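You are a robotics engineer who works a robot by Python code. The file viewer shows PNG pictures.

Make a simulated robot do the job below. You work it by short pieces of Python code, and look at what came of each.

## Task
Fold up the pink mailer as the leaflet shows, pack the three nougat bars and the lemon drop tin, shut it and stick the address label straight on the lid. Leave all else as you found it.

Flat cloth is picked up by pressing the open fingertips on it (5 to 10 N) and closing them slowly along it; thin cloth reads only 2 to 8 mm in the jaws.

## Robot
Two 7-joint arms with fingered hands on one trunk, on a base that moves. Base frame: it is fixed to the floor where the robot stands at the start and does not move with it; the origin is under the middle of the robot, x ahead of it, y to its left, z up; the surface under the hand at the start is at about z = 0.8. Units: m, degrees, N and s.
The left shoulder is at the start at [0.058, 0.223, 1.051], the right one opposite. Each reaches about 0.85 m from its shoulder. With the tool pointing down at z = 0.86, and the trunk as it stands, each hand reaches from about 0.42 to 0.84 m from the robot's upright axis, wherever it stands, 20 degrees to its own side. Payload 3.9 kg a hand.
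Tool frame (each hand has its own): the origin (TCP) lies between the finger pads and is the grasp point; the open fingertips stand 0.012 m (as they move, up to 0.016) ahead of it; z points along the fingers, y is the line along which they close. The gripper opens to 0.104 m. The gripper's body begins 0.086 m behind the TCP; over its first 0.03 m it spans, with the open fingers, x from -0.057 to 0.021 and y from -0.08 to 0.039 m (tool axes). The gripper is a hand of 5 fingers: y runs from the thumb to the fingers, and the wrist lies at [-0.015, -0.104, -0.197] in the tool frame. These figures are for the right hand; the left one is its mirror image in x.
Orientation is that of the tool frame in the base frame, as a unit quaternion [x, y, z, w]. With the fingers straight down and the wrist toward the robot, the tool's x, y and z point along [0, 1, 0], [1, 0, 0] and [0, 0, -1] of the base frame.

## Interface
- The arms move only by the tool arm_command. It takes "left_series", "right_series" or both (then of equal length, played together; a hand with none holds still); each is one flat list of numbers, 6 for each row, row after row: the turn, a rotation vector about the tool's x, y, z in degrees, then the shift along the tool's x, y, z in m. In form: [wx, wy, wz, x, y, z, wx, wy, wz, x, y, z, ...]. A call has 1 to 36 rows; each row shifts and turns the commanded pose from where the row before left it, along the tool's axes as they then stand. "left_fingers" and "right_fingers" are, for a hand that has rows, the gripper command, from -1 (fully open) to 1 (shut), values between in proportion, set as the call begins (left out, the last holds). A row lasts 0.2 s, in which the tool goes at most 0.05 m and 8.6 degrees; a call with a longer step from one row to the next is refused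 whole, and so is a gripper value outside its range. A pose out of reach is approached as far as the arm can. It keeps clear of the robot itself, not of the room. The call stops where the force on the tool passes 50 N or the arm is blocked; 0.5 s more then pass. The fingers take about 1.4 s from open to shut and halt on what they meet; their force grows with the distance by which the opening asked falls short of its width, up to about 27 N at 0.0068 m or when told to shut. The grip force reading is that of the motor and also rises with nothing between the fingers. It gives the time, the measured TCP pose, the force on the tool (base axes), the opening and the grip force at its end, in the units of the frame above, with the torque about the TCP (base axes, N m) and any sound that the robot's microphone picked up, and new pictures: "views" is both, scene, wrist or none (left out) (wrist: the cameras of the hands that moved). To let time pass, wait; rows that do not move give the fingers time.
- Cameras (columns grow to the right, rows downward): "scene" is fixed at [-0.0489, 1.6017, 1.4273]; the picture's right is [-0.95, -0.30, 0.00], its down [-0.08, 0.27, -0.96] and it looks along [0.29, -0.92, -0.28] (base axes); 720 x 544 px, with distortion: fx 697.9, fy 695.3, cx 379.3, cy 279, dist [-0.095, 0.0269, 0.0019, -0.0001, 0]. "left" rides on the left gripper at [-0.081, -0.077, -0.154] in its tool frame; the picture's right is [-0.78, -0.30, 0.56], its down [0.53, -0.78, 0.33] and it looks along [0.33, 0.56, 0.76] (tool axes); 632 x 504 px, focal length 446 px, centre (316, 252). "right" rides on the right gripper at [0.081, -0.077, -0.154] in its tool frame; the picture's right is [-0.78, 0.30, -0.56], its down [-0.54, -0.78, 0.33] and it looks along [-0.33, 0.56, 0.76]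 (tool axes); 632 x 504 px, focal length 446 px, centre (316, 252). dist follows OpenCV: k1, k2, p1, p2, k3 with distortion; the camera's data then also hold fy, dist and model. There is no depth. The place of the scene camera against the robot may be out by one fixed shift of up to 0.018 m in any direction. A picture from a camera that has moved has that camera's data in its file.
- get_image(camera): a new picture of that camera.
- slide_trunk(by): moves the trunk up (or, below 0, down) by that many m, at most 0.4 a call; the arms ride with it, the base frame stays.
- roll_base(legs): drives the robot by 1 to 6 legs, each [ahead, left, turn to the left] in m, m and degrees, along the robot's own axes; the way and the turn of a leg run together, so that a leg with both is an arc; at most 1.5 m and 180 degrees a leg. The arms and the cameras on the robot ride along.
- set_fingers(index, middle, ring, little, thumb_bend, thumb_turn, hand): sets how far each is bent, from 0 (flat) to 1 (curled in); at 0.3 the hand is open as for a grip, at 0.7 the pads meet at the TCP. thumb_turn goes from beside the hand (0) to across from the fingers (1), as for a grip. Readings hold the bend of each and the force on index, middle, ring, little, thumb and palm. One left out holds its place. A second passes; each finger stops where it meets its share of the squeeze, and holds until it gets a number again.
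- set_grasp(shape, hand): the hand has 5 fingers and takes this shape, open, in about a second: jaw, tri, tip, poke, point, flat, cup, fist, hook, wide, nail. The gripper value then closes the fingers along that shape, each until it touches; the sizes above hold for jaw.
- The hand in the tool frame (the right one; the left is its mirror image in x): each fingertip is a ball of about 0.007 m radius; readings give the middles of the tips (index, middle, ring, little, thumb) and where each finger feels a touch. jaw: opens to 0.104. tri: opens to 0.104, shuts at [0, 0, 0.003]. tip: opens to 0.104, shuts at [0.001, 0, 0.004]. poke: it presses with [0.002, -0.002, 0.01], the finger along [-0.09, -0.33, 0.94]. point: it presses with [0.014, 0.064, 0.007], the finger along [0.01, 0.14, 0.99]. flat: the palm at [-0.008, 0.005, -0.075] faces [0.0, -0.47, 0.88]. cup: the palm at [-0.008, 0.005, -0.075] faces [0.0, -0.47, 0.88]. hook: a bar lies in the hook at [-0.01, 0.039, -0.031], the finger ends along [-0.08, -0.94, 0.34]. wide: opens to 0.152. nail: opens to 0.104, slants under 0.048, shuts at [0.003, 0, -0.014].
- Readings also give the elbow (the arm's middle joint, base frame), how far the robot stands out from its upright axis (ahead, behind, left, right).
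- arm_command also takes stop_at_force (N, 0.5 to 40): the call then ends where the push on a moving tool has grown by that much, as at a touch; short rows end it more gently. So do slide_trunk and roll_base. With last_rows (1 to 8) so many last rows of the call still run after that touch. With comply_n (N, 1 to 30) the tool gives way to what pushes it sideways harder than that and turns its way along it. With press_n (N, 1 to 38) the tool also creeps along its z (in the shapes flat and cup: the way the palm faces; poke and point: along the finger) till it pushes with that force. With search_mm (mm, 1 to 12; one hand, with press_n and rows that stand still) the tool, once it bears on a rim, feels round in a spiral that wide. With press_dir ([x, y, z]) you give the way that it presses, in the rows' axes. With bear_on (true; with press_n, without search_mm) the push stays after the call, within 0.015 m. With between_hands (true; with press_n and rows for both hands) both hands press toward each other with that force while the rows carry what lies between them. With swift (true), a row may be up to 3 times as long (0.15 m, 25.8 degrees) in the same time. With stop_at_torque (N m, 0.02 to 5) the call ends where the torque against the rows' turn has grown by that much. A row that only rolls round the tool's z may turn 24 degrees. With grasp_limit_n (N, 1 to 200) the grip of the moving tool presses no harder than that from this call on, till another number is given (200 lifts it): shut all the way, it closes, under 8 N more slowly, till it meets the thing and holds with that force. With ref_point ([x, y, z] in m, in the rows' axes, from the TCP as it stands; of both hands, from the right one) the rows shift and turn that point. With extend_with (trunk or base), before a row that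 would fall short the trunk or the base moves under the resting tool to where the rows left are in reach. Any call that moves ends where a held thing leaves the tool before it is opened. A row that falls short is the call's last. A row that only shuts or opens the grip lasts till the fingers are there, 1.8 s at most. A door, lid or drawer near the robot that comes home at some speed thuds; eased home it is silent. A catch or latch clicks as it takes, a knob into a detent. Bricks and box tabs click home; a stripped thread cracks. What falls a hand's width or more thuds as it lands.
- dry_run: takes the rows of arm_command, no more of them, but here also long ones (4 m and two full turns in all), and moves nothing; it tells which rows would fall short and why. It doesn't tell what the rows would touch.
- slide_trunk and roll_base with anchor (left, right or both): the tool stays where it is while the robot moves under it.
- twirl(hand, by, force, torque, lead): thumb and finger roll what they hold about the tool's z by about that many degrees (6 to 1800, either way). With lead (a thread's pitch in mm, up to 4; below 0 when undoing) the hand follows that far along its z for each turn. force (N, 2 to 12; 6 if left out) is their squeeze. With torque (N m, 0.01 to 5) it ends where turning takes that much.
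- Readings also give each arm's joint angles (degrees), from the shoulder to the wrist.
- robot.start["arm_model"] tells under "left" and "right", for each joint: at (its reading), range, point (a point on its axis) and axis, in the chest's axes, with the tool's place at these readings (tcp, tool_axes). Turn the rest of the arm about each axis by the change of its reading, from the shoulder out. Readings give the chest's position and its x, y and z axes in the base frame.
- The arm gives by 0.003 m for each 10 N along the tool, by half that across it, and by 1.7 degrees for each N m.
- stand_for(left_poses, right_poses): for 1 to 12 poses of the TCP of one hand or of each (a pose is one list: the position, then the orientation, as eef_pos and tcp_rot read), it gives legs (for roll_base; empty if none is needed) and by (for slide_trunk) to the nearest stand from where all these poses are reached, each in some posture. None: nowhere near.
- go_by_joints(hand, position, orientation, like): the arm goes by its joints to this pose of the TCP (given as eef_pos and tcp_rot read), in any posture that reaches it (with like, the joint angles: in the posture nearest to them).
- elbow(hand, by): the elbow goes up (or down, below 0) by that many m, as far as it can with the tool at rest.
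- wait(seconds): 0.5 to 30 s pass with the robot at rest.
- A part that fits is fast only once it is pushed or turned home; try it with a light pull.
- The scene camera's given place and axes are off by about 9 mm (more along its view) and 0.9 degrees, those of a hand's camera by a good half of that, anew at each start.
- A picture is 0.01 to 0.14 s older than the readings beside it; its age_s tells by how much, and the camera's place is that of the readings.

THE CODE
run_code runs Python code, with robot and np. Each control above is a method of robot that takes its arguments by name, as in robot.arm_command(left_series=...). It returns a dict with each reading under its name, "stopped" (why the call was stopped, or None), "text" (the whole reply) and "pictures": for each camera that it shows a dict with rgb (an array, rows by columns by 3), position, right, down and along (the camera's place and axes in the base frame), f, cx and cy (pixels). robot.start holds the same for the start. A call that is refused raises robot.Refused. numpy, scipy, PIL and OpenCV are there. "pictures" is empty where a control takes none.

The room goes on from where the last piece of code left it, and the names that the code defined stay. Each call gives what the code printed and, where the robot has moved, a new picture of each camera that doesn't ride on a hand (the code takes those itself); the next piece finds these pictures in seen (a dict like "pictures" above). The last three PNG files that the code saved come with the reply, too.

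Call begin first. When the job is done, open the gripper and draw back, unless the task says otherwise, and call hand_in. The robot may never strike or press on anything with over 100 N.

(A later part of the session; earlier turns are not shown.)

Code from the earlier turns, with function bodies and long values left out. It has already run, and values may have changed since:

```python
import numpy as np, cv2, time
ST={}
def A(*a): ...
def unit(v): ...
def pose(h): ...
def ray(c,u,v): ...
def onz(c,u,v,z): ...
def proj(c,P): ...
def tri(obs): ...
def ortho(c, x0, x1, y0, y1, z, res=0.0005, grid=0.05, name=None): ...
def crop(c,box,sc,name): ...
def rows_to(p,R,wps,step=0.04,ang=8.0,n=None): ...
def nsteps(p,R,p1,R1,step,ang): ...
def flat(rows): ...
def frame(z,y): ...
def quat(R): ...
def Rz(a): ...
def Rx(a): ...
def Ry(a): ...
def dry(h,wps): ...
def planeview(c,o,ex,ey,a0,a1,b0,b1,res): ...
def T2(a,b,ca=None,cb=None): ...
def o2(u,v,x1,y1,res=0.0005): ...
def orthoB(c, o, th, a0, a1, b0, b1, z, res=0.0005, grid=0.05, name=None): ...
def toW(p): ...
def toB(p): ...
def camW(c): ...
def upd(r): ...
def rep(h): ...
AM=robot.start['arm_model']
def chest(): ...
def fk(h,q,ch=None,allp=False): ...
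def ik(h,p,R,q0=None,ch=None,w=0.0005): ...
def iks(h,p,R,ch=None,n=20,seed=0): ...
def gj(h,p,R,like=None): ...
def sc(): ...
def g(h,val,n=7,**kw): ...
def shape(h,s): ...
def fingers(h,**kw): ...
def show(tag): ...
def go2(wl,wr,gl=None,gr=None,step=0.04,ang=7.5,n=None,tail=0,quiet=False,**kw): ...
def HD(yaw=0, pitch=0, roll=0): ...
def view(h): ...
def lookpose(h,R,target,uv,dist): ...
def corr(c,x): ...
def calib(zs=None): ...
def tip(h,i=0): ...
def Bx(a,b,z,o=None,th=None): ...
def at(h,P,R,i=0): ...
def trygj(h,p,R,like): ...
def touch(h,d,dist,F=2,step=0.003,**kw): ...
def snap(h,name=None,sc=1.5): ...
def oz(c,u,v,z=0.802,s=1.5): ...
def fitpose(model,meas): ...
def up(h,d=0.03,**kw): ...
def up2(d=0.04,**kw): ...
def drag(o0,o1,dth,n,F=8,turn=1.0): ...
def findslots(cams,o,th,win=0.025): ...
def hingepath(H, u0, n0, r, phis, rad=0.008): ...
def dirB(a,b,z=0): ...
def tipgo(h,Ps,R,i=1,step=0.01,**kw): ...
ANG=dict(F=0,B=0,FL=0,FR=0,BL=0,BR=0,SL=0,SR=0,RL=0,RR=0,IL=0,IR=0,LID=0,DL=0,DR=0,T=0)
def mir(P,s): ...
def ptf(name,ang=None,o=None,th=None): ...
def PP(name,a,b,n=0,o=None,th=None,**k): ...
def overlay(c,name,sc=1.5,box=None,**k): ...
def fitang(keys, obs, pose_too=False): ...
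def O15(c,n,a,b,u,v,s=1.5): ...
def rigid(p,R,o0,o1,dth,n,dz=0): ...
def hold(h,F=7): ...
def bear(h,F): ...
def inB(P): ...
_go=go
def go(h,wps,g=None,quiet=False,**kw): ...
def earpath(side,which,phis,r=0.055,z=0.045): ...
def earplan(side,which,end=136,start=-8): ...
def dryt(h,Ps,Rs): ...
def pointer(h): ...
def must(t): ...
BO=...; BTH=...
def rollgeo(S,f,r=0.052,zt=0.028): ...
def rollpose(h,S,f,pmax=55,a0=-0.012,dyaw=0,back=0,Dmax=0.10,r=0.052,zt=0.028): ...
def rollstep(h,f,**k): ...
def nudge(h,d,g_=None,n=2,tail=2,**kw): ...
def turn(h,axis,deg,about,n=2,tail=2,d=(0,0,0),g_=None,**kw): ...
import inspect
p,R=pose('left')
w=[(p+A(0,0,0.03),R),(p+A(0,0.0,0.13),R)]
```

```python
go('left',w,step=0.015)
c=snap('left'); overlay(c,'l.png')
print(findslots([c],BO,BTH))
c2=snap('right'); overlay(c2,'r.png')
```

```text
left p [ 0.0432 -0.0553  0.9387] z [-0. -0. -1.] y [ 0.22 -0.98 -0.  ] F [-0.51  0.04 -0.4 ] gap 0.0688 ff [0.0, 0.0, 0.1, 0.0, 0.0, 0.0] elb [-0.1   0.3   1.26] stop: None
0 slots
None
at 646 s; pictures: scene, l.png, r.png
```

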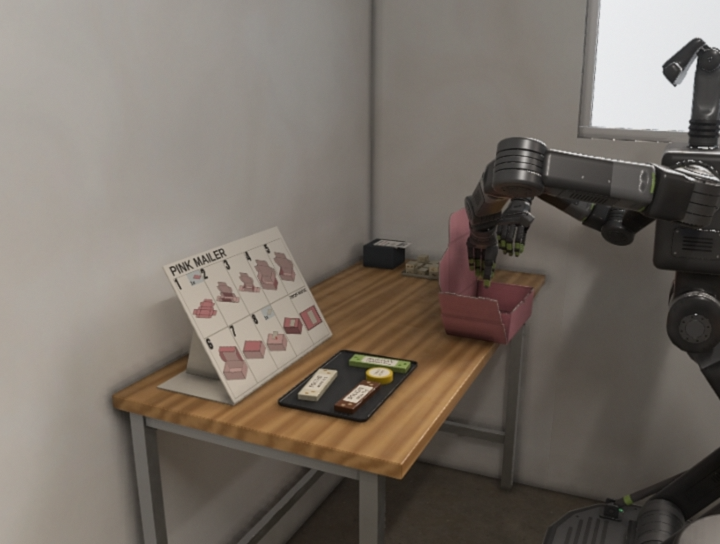

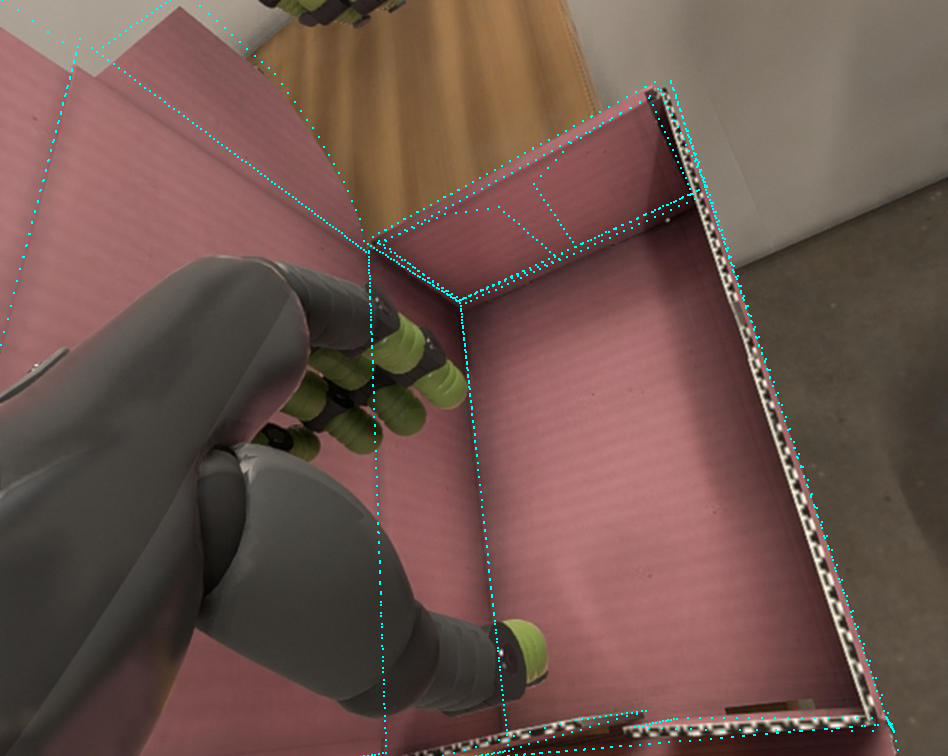

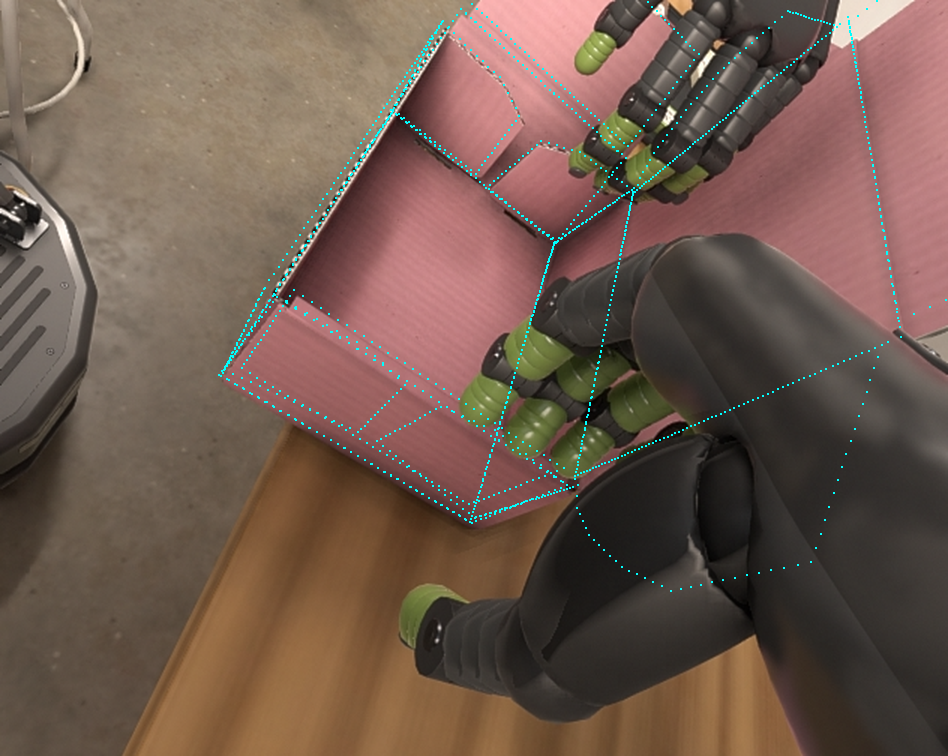

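```python
ANG.update(F=89)
print([k for k in ST.keys()])
print(ST['text'])
print(AM['left']['range'])
wps=[rollpose('left',57,0,45,dyaw=14,back=0.02),rollpose('left',73,15,50,dyaw=10),rollpose('left',90,30,dyaw=6),rollpose('left',90,60)]+[rollpose('left',90,f) for f in (90,120,150,170)]
q=[40,35,-30,100,70,-70,10]
for p,R,gv in wps:
    q,e,a,pts=ik('left',p,R,q); print(p,round(gv,2),q.round(0),round(e,4),round(a,1),pts[3])
```

```text
['stopped', 'time', 'left_eef_pos', 'left_tcp_rot', 'left_ft_force', 'left_moment', 'left_finger_gap', 'left_gripper_force', 'left_shape', 'left_bend', 'left_finger forces', 'left_fingertips', 'left_joint angles', 'left_elbow', 'right_eef_pos', 'right_tcp_rot', 'right_ft_force', 'right_moment', 'right_finger_gap', 'right_gripper_force', 'right_shape', 'right_bend', 'right_finger forces', 'right_fingertips', 'right_joint angles', 'right_elbow', 'trunk travel left (down, up)', 'robot x, y, heading', 'stands out', 'chest position', 'chest axes', 'arm_model', "left joints allow a turn about the tool's z of", "right joints allow a turn about the tool's z of", 'text', 'left_mean force', 'right_mean force', 'left hand out of reach, approached as far as the arm can', 'left_touch', 'stopped in row 9 (left hand)', 'right_touch', 'stopped in row 9 (right hand)', 'stopped in row 7 (left hand)', 'stopped in row 8 (right hand)', 'stopped in row 5 (left hand)', 'stopped in row 5 (right hand)', 'stopped in row 6 (left hand)', 'left_still pressing with', 'stopped in row 10 (left hand)', 'stopped in row 3 (left hand)', 'right hand out of reach, approached as far as the arm can', 'stopped in row 6 (right hand)', 'right_still pressing with', 'stopped in row 22 (left hand)', 'stopped in row 3 (right hand)', 'heard']
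time: 646.4
left_eef_pos: [0.1877, -0.0597, 0.9387]
left_tcp_rot: [0.998, 0.057, -0.001, 0.0]
left_ft_force: [-0.5, 0.1, -0.4]
left_moment: [0.01, -0.04, 0.01]
left_finger_gap: 0.0688
left_gripper_force: 0.1
left_shape: jaw
left_bend: [0.44, 0.43, 0.43, 0.44, 0.43, 0.99]
left_finger forces: [0.0, 0.0, 0.1, 0.0, 0.0, 0.0]
left_fingertips: [[-0.0057, 0.0414, 0.0045], [0.0113, 0.0411, 0.0037], [0.0265, 0.0417, 0.0012], [0.0431, 0.0431, -0.0111], [0.0003, -0.042, 0.0033]]
left_joint angles: [102.2, 24.8, -119.0, 95.2, -66.5, 29.6, 157.8]
left_elbow: [0.0844, 0.3051, 1.2627]
right_eef_pos: [0.1422, -0.3049, 0.9583]
right_tcp_rot: [0.073, 0.997, 0.029, 0.0]
right_ft_force: [0.2, -0.4, 1.1]
right_moment: [-0.01, -0.02, 0.03]
right_finger_gap: 0.0471
right_gripper_force: 0.1
right_shape: jaw
right_bend: [0.52, 0.52, 0.52, 0.52, 0.52, 1.0]
right_finger forces: [0.1, 0.1, 0.0, 0.0, 0.1, 0.0]
right_fingertips: [[0.0062, 0.0302, 0.0038], [-0.0111, 0.0294, 0.003], [-0.0268, 0.0312, -0.0003], [-0.0422, 0.0328, -0.0126], [-0.0004, -0.0317, 0.0026]]
right_joint angles: [37.7, 41.9, -17.3, 94.1, 88.7, -98.7, -57.8]
right_elbow: [-0.1312, -0.4604, 1.0251]
left joints allow a turn about the tool's z of: [340.0, -10.0]
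trunk travel left (down, up): [-0.325, 0.066]
robot x, y, heading: [-0.2673, -0.0062, -5.9]
stands out: [0.522, 0.351, 0.419, 0.514]
chest position: [-0.2891, -0.0053, 1.212]
chest axes: [[0.9944, -0.1036, -0.0188], [0.1036, 0.9946, 0.001], [0.0186, -0.0029, 0.9998]]
[[-66.0, 170.0], [-23.0, 147.0], [-147.0, 147.0], [2.0, 144.0], [-164.0, 164.0], [-115.0, 115.0], [-172.0, 172.0]]
[0.0363 0.1552 0.8789] -0.65 [ 20.  37. -14.  75. 121. -76. -89.] 0.0 0.0 [-0.2959  0.3637  0.9666]
[0.0339 0.0845 0.8987] -0.65 [ 22.  31. -17.  79. 121. -74. -87.] 0.0 0.0 [-0.2831  0.3351  0.952 ]
[0.0319 0.0262 0.8968] -0.65 [ 24.  24. -20.  75. 121. -75. -90.] 0.0 0.0 [-0.2673  0.2983  0.9393]
[0.0311 0.0024 0.8802] -0.65 [ 28.  20. -24.  67. 120. -80. -94.] 0.0 0.0 [-0.2426  0.2764  0.9432]
[ 0.0309 -0.0061  0.8634] -0.5 [ 29.  22. -28.  72. 112. -75. -88.] 0.0 0.0 [-0.2388  0.2856  0.9493]
[ 0.0309 -0.0059  0.8496] -0.14 [ 33.  25. -35.  79.  99. -71. -76.] 0.0 0.0 [-0.2269  0.2982  0.963 ]
[0.0311 0.001  0.8379] 0.31 [ 38.  26. -41.  84.  85. -72. -63.] 0.0 0.0 [-0.2088  0.302   0.9787]
[0.0313 0.0083 0.8329] 0.65 [ 41.  25. -46.  86.  77. -75. -55.] 0.0 0.0 [-0.194   0.2991  0.99  ]
at 646 s; pictures: none, as the robot has not moved
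```

```python
p,R=pose('left')
w=[(p+A(-0.01,0.02,0.07),R),(A(0.02,0.20,1.02),HD(-70,15)),(A(0.02,0.36,1.03),HD(-60,25))]
t=dry('left',w); print(t)
must(t); go('left',w,step=0.03)
print(ST['left_joint angles'])
q,e,a,pts=ik('left',A(0.02,0.36,1.03),HD(-60,25),[30,40,-20,90,100,-75,-60]); print(q,e,a,pts[3])
```

```text
every row is in reach
left fingertips at the last pose, as now bent (base frame): [[0.219, 0.318, 1.043], [0.235, 0.325, 1.043], [0.249, 0.332, 1.046], [0.261, 0.342, 1.059], [0.194, 0.39, 1.009]]
left p [0.0183 0.3607 1.0286] z [ 0.21 -0.36 -0.91] y [ 0.45 -0.79  0.42] F [-0.08 -0.21 -0.3 ] gap 0.0688 ff [0.1, 0.1, 0.0, 0.0, 0.0, 0.1] elb [-0.36  0.5   1.21] stop: None
[93.0, 85.9, -100.4, 85.4, -27.0, 60.7, 96.7]
[ 18.8351  59.1022   8.8733  84.9724 111.6865 -84.3834 -60.6209] 3.1190489478538906e-07 7.117707473154495e-05 [-0.3323  0.4562  1.0587]
at 651 s; pictures: scene
```

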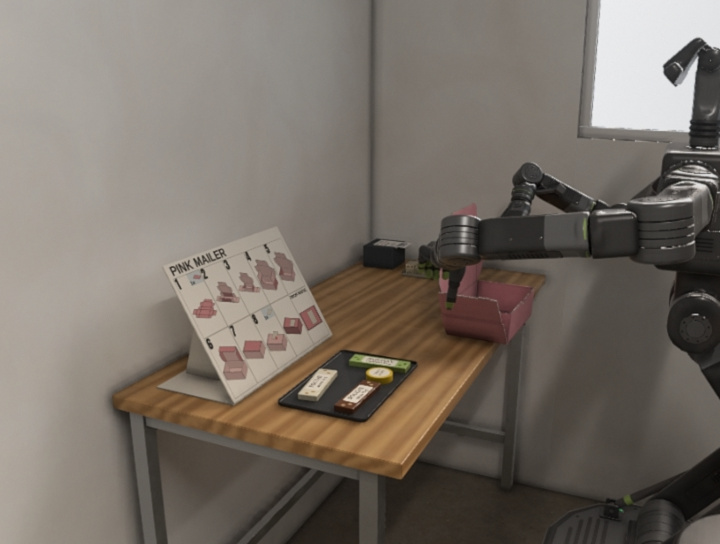

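```python
trygj('left',A(0.02,0.36,1.03),HD(-60,25),like=q)
c=snap('left','l.png')
# right hold poses
q=ST['right_joint angles']
for z in (0.96,0.9,0.826):
    q,e,a,pts=ik('right',Bx(0,-0.052,z),HD(BTH+75),q); print(q.round(0),e,a,pts[3])
```

```text
left p [0.0197 0.3599 1.0301] z [ 0.21 -0.36 -0.91] y [ 0.45 -0.79  0.42] F [-0.12 -0.72  0.5 ] gap 0.0688 ff [0.1, 0.1, 0.0, 0.1, 0.0, 0.0] elb [-0.33  0.45  1.06] stop: None
[18.6, 58.7, 9.9, 85.1, 111.3, -85.1, -60.6]
[ 43.  29. -30. 103.  69. -90. -27.] 9.647807932285561e-07 0.00019311051723918982 [-0.1891 -0.4197  1.0061]
[ 37.  29. -32. 100.  66. -84. -33.] 5.6849252210922436e-08 2.034943411480529e-05 [-0.2122 -0.4199  0.9853]
[ 31.  28. -34.  94.  63. -75. -40.] 8.404777433247838e-08 2.446683072989519e-05 [-0.2346 -0.4139  0.9651]
at 655 s; pictures: scene, l.png
```

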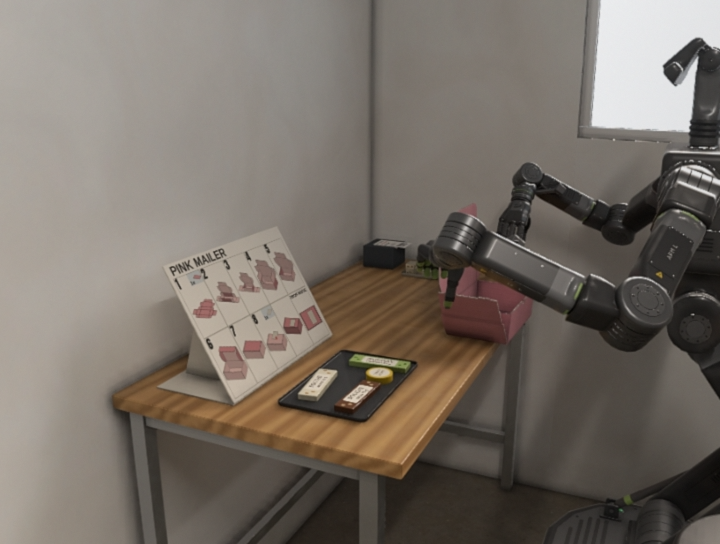

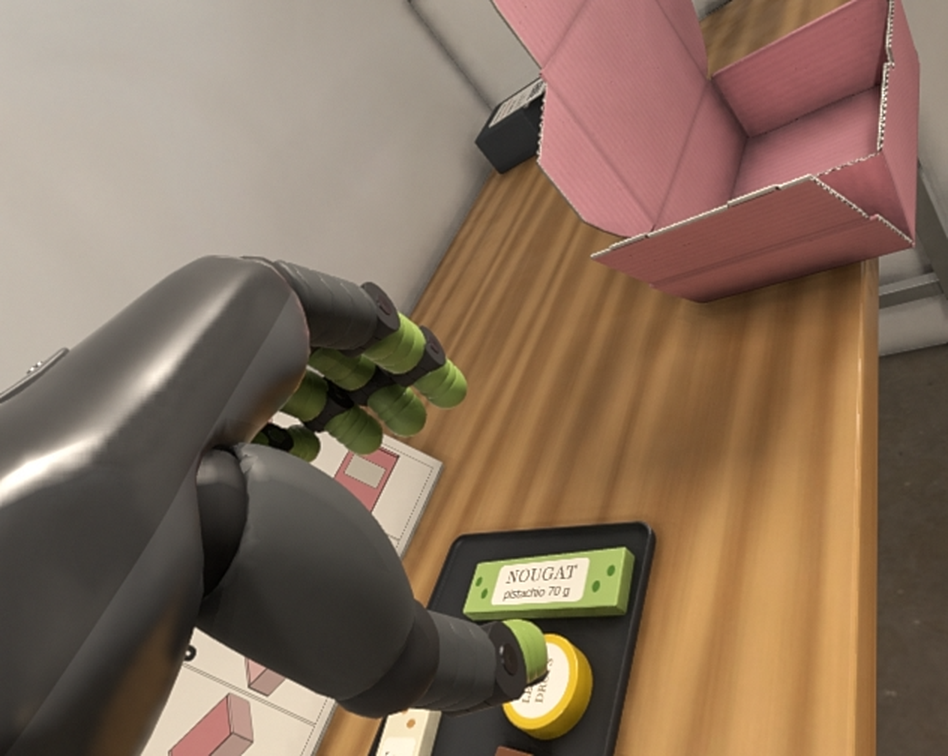

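```python
R=HD(BTH+77)
w=[(Bx(0,-0.10,0.96),R),(Bx(-0.002,-0.040,0.93),R)]
must(dry('right',w+[(Bx(-0.002,-0.04,0.816),R)]))
go('right',w,g=-0.2,step=0.02)
go('right',(Bx(-0.002,-0.040,0.826),R),step=0.006,stop_at_force=2)
c=snap('right'); overlay(c,'r.png')
c=snap('left'); overlay(c,'l.png')
```

```text
right p [ 0.0355 -0.1503  0.9313] z [-0.  0. -1.] y [0.26 0.97 0.  ] F [-0.14  0.39  0.5 ] gap 0.061 ff [0.1, 0.1, 0.1, 0.1, 0.0, 0.0] elb [-0.19 -0.42  0.99] stop: None
right p [ 0.0364 -0.1465  0.8246] z [-0.   -0.01 -1.  ] y [ 0.26  0.97 -0.01] F [-1.17 -0.33 -0.8 ] gap 0.061 ff [0.0, 0.1, 0.1, 0.0, 0.0, 0.0] elb [-0.23 -0.41  0.96] stop: None
at 663 s; pictures: scene, r.png, l.png
```

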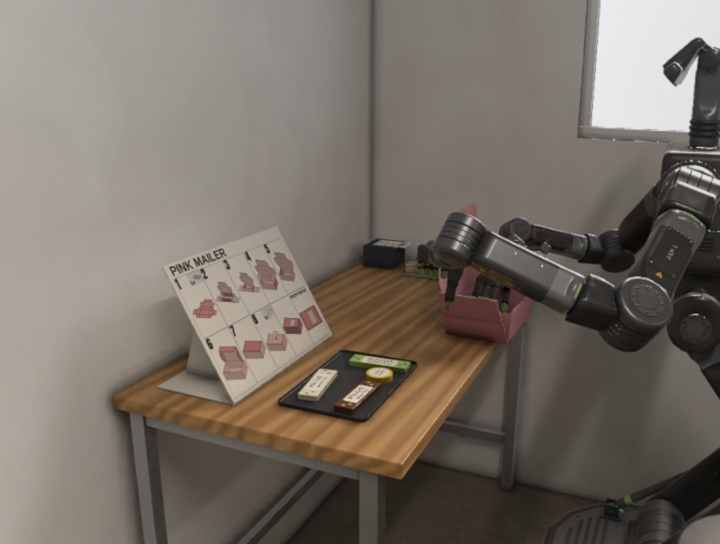

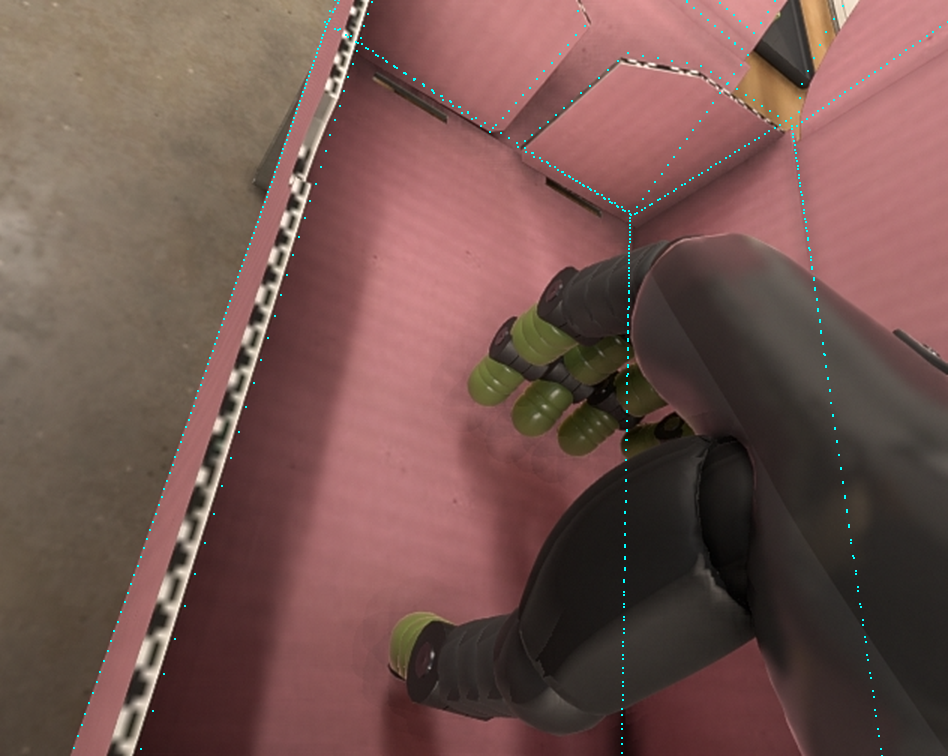

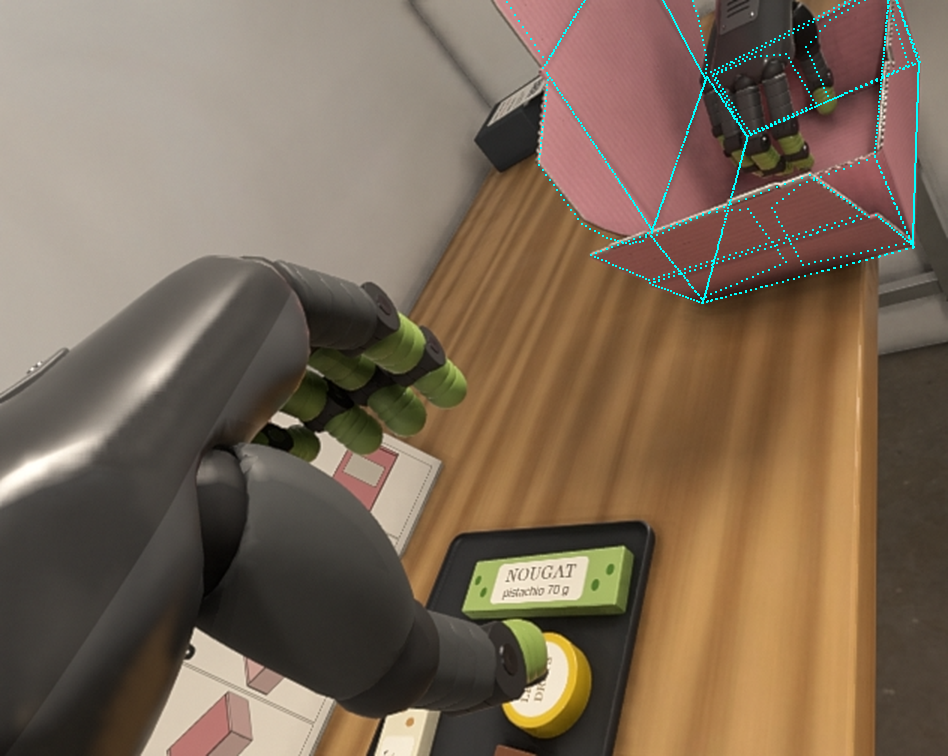

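```python
hold('right',12)
wps=[rollpose('left',57,0,45,dyaw=14,back=0.02),rollpose('left',73,15,50,dyaw=10),rollpose('left',90,30,dyaw=6),rollpose('left',90,60)]
p0,R0,gv=rollpose('left',57,0,45,dyaw=14,back=0.06)
pre=[(p0+A(0,0.03,0.06),R0),(p0,R0),wps[0][:2]]
t=dry('left',pre+[w[:2] for w in wps[1:]]); print(t); must(t)
go('left',pre[:2],g=-0.65,step=0.025)
go('left',pre[2],step=0.008,stop_at_force=2)
print(ST['left_joint angles'],inB(tip('left',1)),inB(tip('left',4)))
c=snap('left'); overlay(c,'l.png')
```

```text
STOP right stopped in row 5 (right hand): the force on the tool changed by as much as was asked; the commanded pose now lies on the row's line, as far along as the tool got
right p [ 0.0382 -0.1463  0.8151] z [ 0.  0. -1.] y [0.26 0.97 0.  ] F [-1.25 -1.45 13.1 ] gap 0.0641 ff [3.9, 4.9, 0.1, 0.0, 4.1, 0.1] elb [-0.23 -0.41  0.96] stop: None
every row is in reach
left fingertips at the last pose, as now bent (base frame): [[0.173, -0.026, 0.91], [0.19, -0.028, 0.91], [0.206, -0.029, 0.913], [0.223, -0.021, 0.921], [0.186, 0.021, 0.843]]
left p [0.0377 0.1964 0.8772] z [ 0.15 -0.69 -0.71] y [ 0.15 -0.69  0.71] F [-0.69 -1.08  0.2 ] gap 0.087 ff [0.0, 0.1, 0.0, 0.0, 0.0, 0.0] elb [-0.29  0.34  0.96] stop: None
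left p [0.0363 0.154  0.8788] z [ 0.15 -0.69 -0.71] y [ 0.15 -0.69  0.71] F [ 0.57  0.26 -0.3 ] gap 0.087 ff [0.1, 0.1, 0.0, 0.0, 0.0, 0.0] elb [-0.29  0.33  0.94] stop: None
[18.6, 29.8, -3.7, 75.5, 110.9, -82.9, -85.7] [0.0077 0.2263 0.1105] [-0.0202  0.2934  0.0397]
at 672 s; pictures: scene, l.png
```

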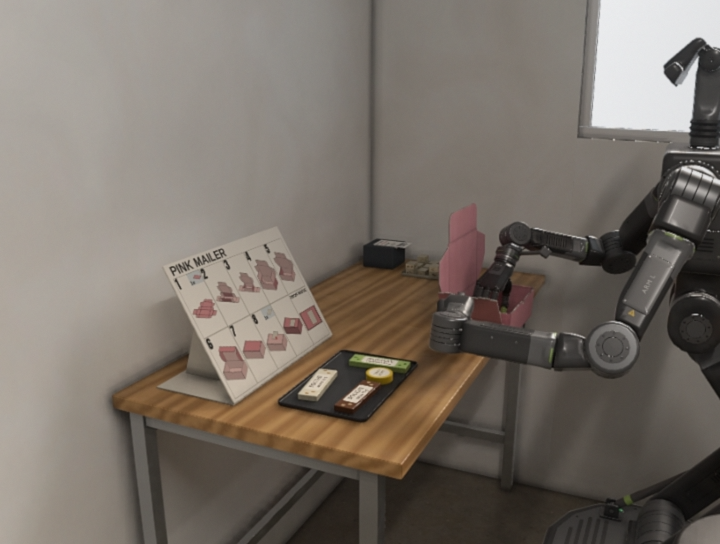

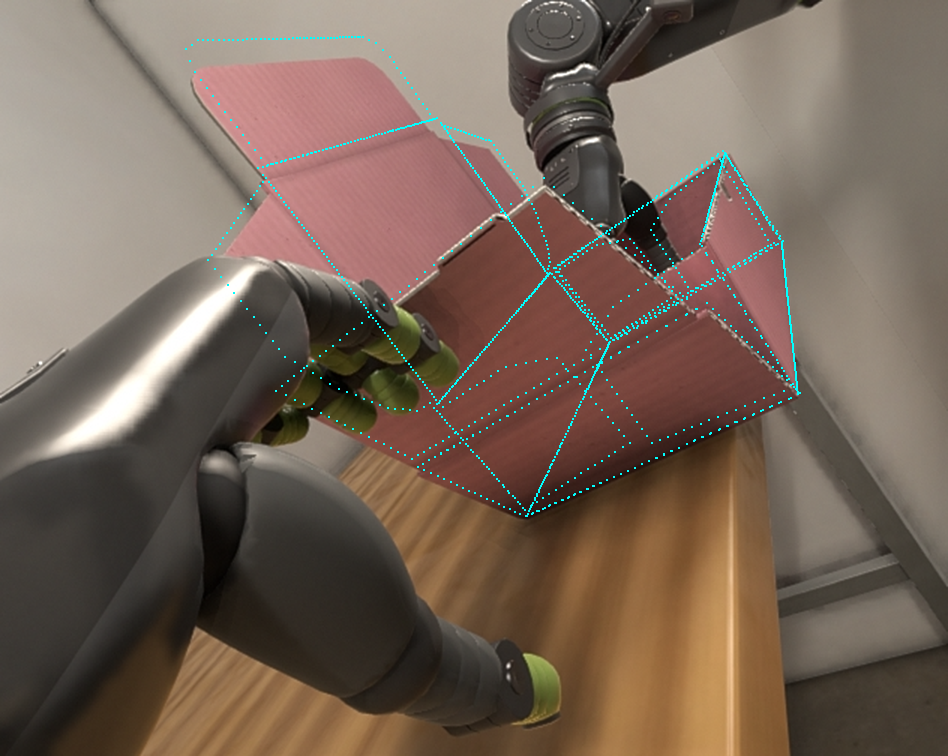

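```python
for w in wps[1:]:
    go('left',w[:2],step=0.006,ang=3)
    print(ST['right_ft_force'],inB(tip('left',1)),inB(tip('left',4)))
c=snap('right'); overlay(c,'r.png',SL=90,RL=30,IL=30)
c=snap('left'); overlay(c,'l.png',SL=90,RL=30,IL=30)
```

```text
left p [0.0349 0.0845 0.9003] z [ 0.11 -0.76 -0.64] y [ 0.1  -0.63  0.77] F [ 0.46  0.35 -1.7 ] gap 0.087 ff [0.4, 0.0, 0.0, 0.1, 0.0, 0.0] elb [-0.28  0.3   0.93] stop: None
[ 1.04 -0.29 12.5 ] [0.0062 0.1588 0.1352] [-0.0168  0.2208  0.0583]
left p [0.0325 0.0275 0.8966] z [ 0.05 -0.82 -0.57] y [ 0.03 -0.57  0.82] F [0.81 1.8  0.4 ] gap 0.087 ff [1.7, 0.1, 0.0, 0.0, 0.0, 0.0] elb [-0.27  0.26  0.92] stop: None
[-1.15  0.38 11.8 ] [0.0024 0.1038 0.1347] [-0.014   0.1603  0.052 ]
left p [0.031  0.0029 0.8818] z [-0.02 -0.82 -0.57] y [-0.02 -0.57  0.82] F [1.61 1.79 1.2 ] gap 0.0863 ff [0.2, 1.9, 0.0, 0.0, 0.1, 0.0] elb [-0.25  0.24  0.93] stop: None
[ 0.23 -0.28 11.5 ] [-0.0008  0.0773  0.1199] [-0.0121  0.1359  0.0373]
at 679 s; pictures: scene, r.png, l.png
```

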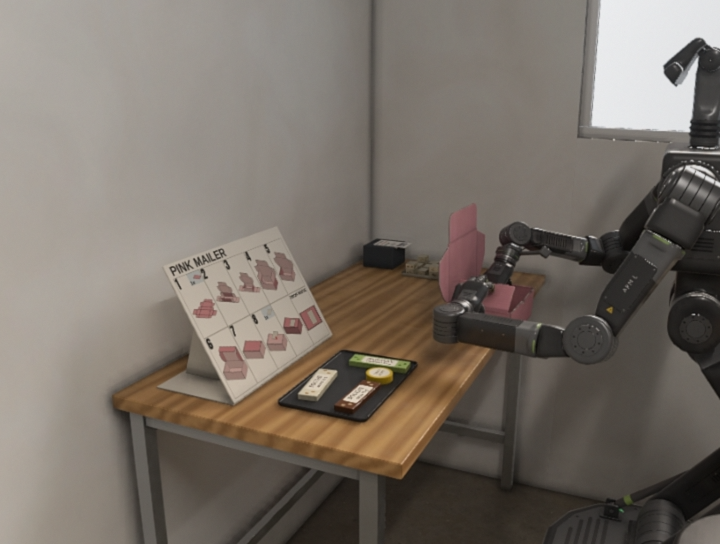

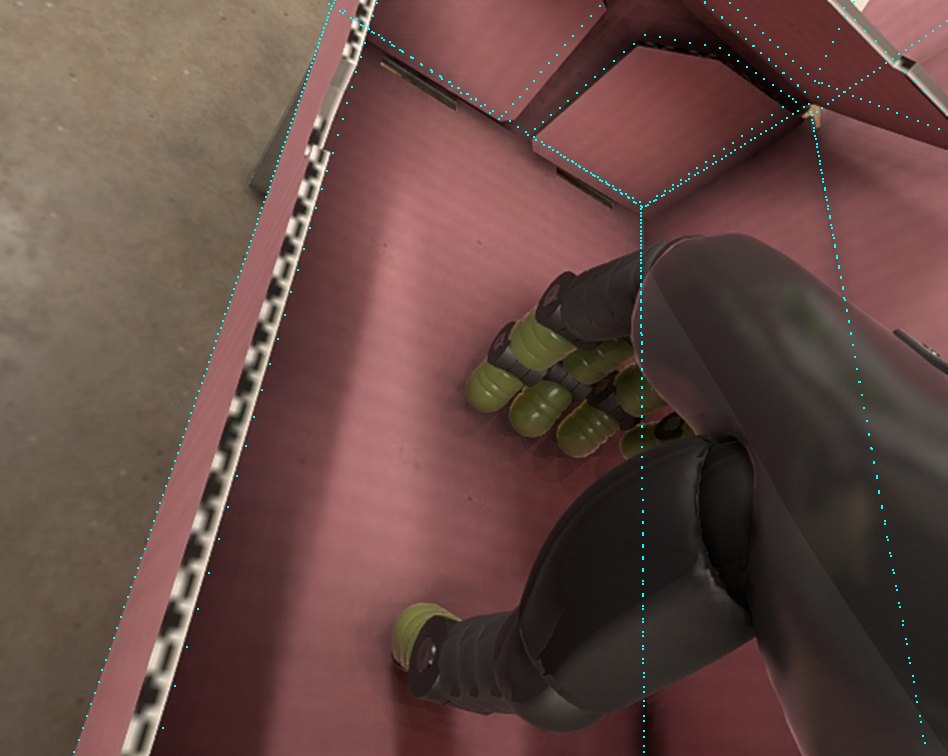

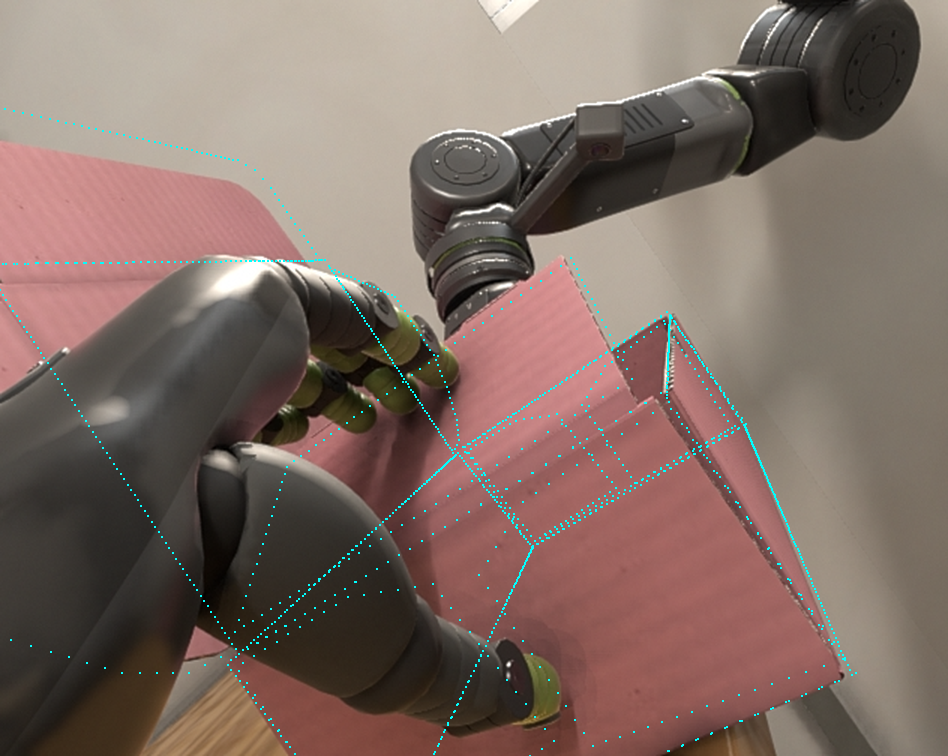

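```python
for f in range(70,141,10):
    rollstep('left',f)
    if np.linalg.norm(ST['left_ft_force'])>10: break
c=snap('right'); overlay(c,'r.png',SL=90,RL=f/2,IL=f/2)
c=snap('left'); overlay(c,'l.png',SL=90,RL=f/2,IL=f/2)
```

```text
70 g-0.68 F [0.51 0.86 1.4 ] ff [1.0, 1.1, 0.0, 0.0, 0.0, 0.0] gap 0.0882 mid [0.0706 0.1095] th [0.1311 0.0266] other [ 0.   0.  12.2] 
80 g-0.60 F [1.5  0.06 2.  ] ff [1.4, 0.7, 0.0, 0.1, 0.7, 0.1] gap 0.0856 mid [0.0662 0.1009] th [0.1277 0.0304] other [-0.54  0.34 10.9 ] 
90 g-0.50 F [0.17 0.32 2.  ] ff [1.6, 0.3, 0.1, 0.0, 0.4, 0.0] gap 0.0839 mid [0.0647 0.0921] th [0.1289 0.0291] other [-0.44  0.35 10.3 ] 
100 g-0.39 F [ 0.43 -0.25  1.6 ] ff [0.6, 0.9, 0.0, 0.0, 0.1, 0.1] gap 0.0725 mid [0.0624 0.0837] th [0.1325 0.0293] other [-0.43  1.16 10.7 ] stopped in row 3 (left hand): the held thing left the tool; the commanded pose is now the measured one
110 g-0.27 F [-1.06 -1.32  2.  ] ff [0.7, 1.1, 0.0, 0.0, 0.0, 0.0] gap 0.0668 mid [0.0626 0.0711] th [0.1313 0.0264] other [ 0.08  1.12 10.8 ] 
120 g-0.14 F [-0.9 -1.   2.1] ff [1.4, 1.0, 0.2, 0.1, 1.3, 0.1] gap 0.0542 mid [0.0674 0.064 ] th [0.1281 0.0308] other [-0.02  0.2  11.3 ] 
130 g0.00 F [-0.09 -1.02  2.5 ] ff [1.6, 0.9, 0.1, 0.0, 1.1, 0.1] gap 0.0458 mid [0.0716 0.053 ] th [0.1284 0.0282] other [ 0.31 -0.07 11.9 ] 
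140 g0.15 F [-0.79 -2.    1.5 ] ff [1.4, 1.0, 0.0, 0.0, 0.4, 0.0] gap 0.0401 mid [0.0773 0.0446] th [0.1296 0.0287] other [-0.26  0.57 12.  ]
at 687 s; pictures: scene, r.png, l.png
```

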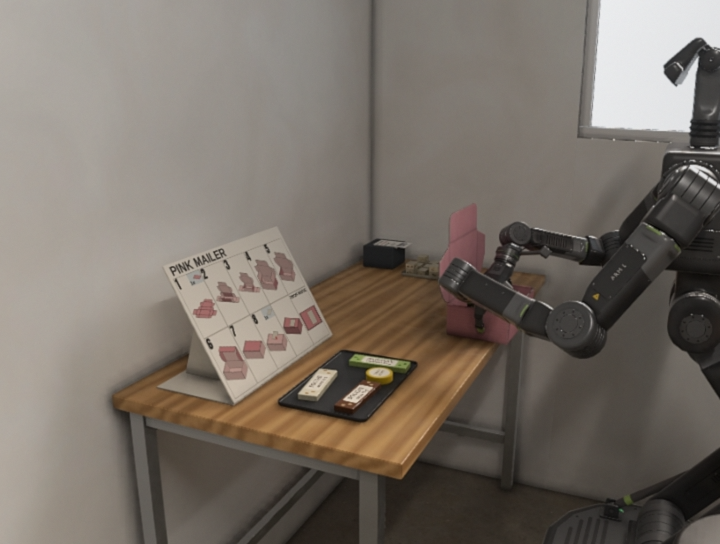

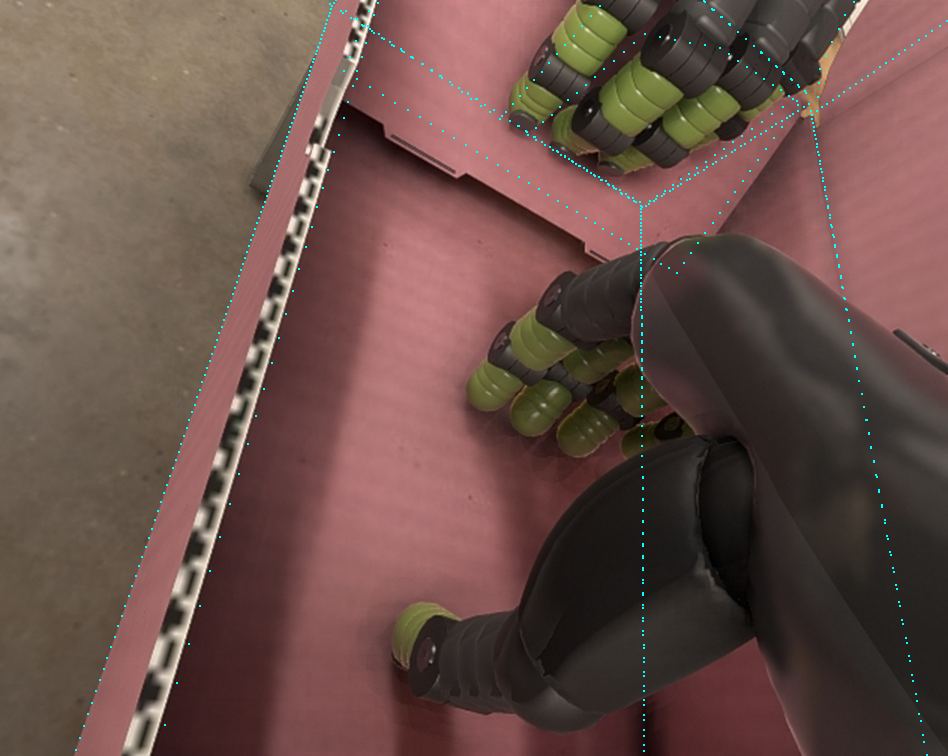

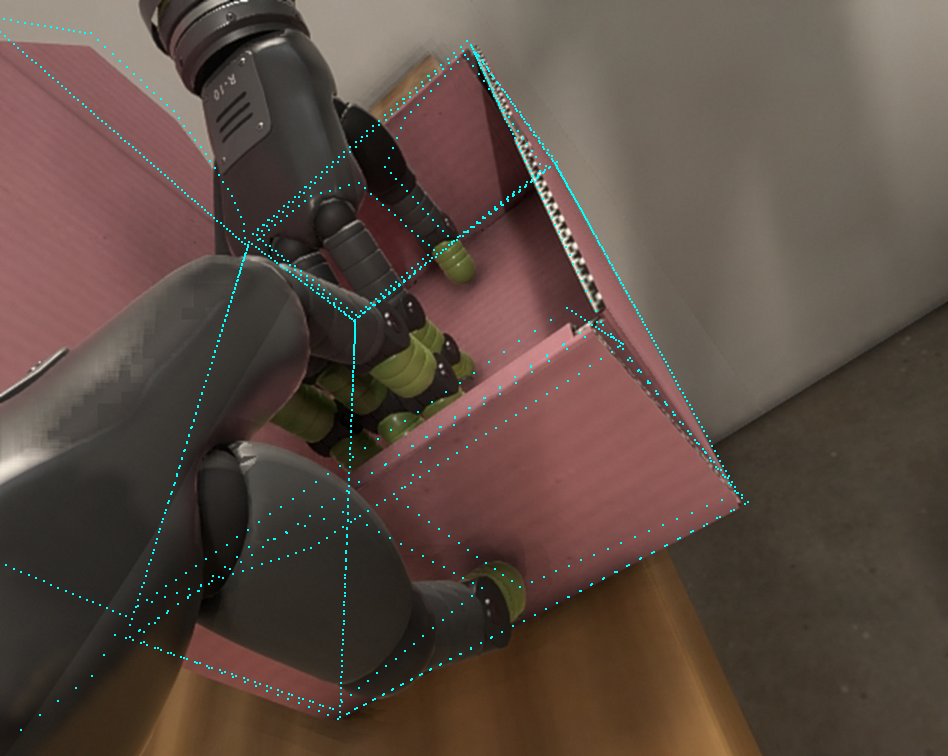

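```python
for f in (148,155,160):
    rollstep('left',f)
    if np.linalg.norm(ST['left_ft_force'])>7: break
c=snap('right','r.png')
c=snap('left','l.png')
rep('left')
```

```text
148 g0.28 F [-0.39 -0.14  0.5 ] ff [1.5, 0.4, 0.1, 0.0, 1.1, 0.1] gap 0.0346 mid [0.0828 0.04  ] th [0.1282 0.0304] other [-0.46 -0.35 11.6 ] 
155 g0.39 F [ 0.81 -0.92  1.5 ] ff [0.5, 0.9, 0.0, 0.0, 0.0, 0.1] gap 0.0318 mid [0.0849 0.0354] th [0.1322 0.0271] other [-0.46 -0.35 11.4 ] stopped in row 3 (left hand): the held thing left the tool; the commanded pose is now the measured one
160 g0.48 F [-0.13 -0.62  0.1 ] ff [0.4, 0.6, 0.5, 0.1, 0.5, 0.0] gap 0.0261 mid [0.089  0.0334] th [0.1275 0.0289] other [ 0.27  1.24 12.3 ] 
left p [0.0308 0.0028 0.8356] z [-0.   -0.15 -0.99] y [-0.04 -0.99  0.15] F [-0.13 -0.62  0.1 ] gap 0.0261 ff [0.4, 0.6, 0.5, 0.1, 0.5, 0.0] elb [-0.21  0.28  0.96] stop: None
at 693 s; pictures: scene, r.png, l.png
```

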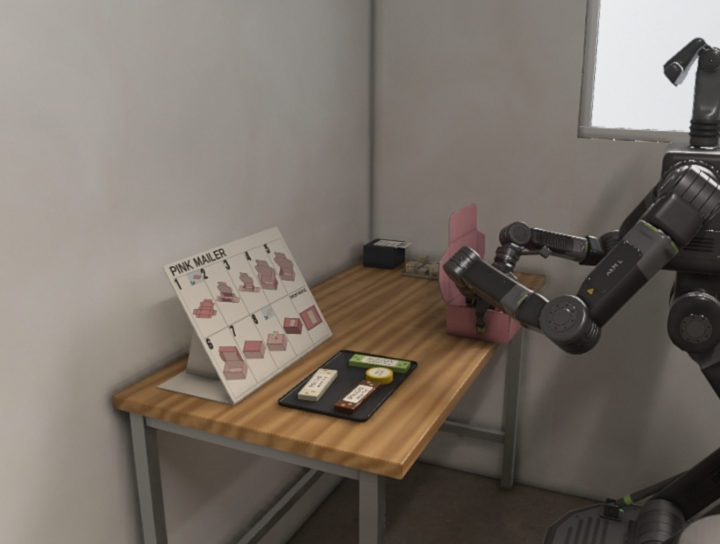

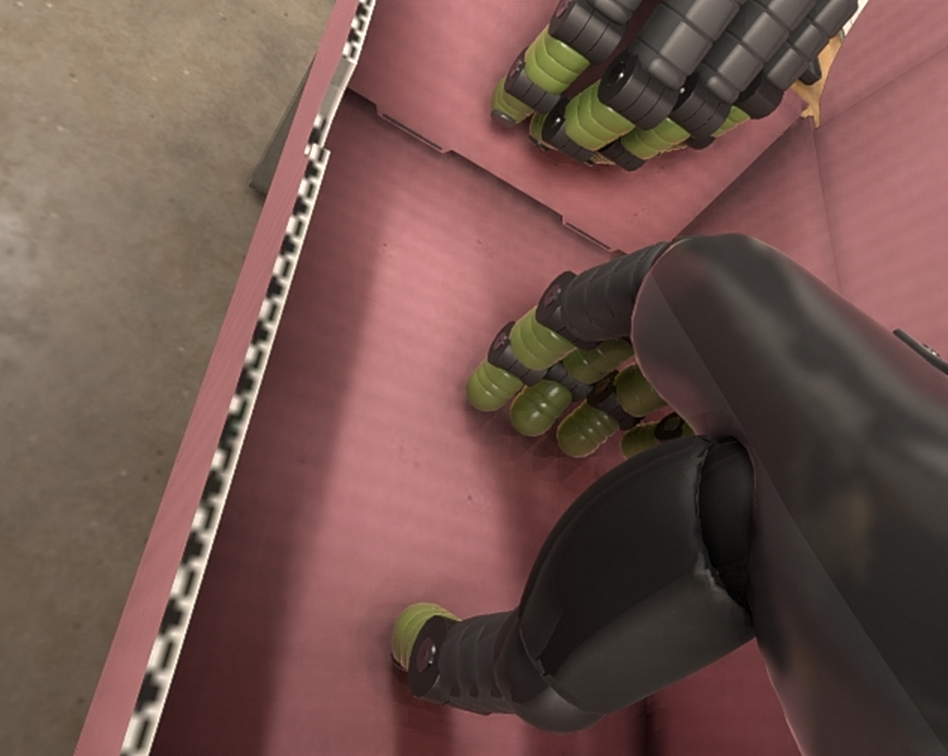

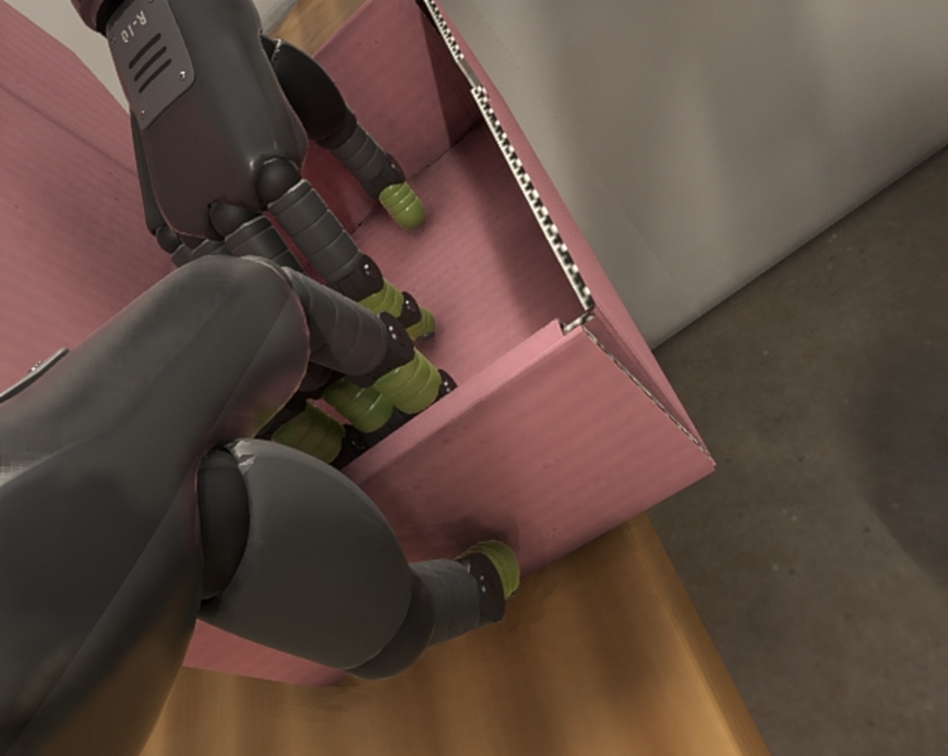

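```python
nudge('left',dirB(0,0.0035,0.001),g_=0.61,grasp_limit_n=26)
nudge('left',dirB(0,0.003,0.001),g_=0.73)
c=snap('right','r.png')
```

```text
F [-1.09 -3.84 -1.5 ] ff [1.9, 2.2, 0.7, 0.6, 2.3, 0.0] gap 0.021 mid [0.0923 0.0352] th [0.1276 0.0301] 
F [-0.41 -4.47 -3.3 ] ff [9.5, 5.7, 2.1, 1.5, 14.7, 0.1] gap 0.0176 mid [0.0977 0.0351] th [0.1275 0.0322]
at 695 s; pictures: scene, r.png
```

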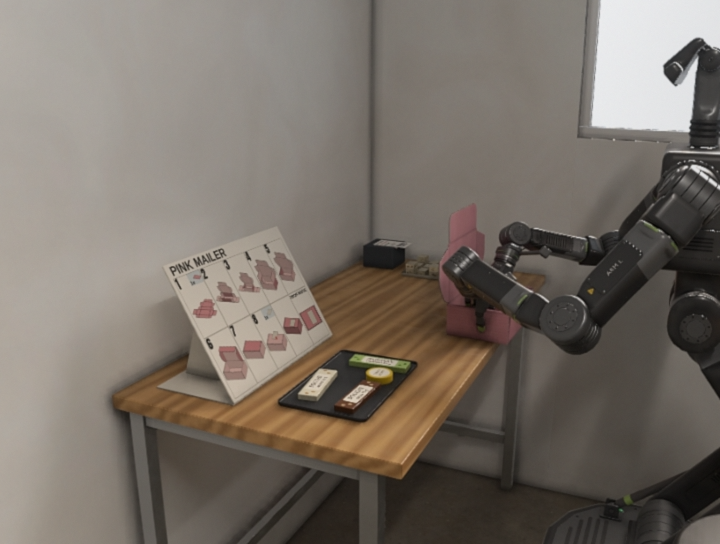

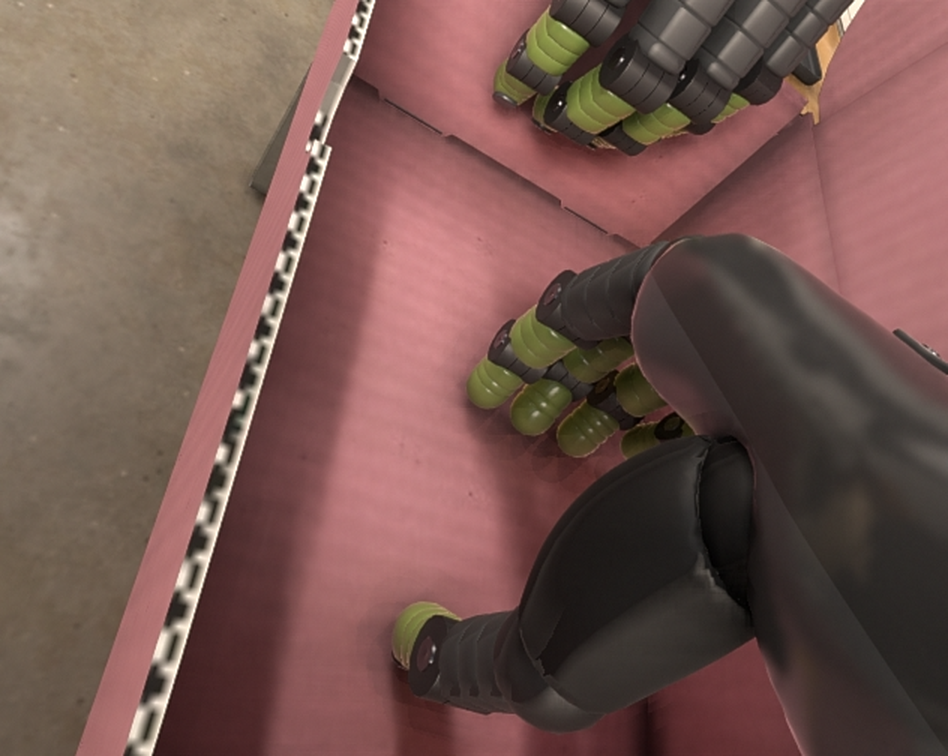

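```python
turn('left',dirB(-1,0,0),5,tip('left',4))
nudge('left',dirB(0,0.0005,0.0),g_=1.0,tail=4)
c=snap('right','r.png'); rep('left'); rep('right')
```

```text
F [-0.35 -4.16 -5.  ] ff [6.1, 4.9, 1.4, 1.9, 11.6, 0.0] gap 0.0174 mid [0.0983 0.0361] th [0.1278 0.0311] 
F [-0.32 -0.74 -6.2 ] ff [9.8, 6.4, 1.9, 2.0, 19.9, 0.0] gap 0.0144 mid [0.104  0.0372] th [0.1284 0.0324] 
left p [0.0316 0.0117 0.8377] z [-0.01 -0.23 -0.97] y [-0.04 -0.97  0.23] F [-0.32 -0.74 -6.2 ] gap 0.0144 ff [9.8, 6.4, 1.9, 2.0, 19.9, 0.0] elb [-0.22  0.28  0.96] stop: None
right p [ 0.0379 -0.1453  0.814 ] z [ 0.    0.01 -1.  ] y [0.26 0.97 0.01] F [-0.79  1.72 12.2 ] gap 0.0597 ff [5.7, 1.1, 0.1, 0.0, 4.9, 0.0] elb [-0.23 -0.41  0.96] stop: None
at 698 s; pictures: scene, r.png
```

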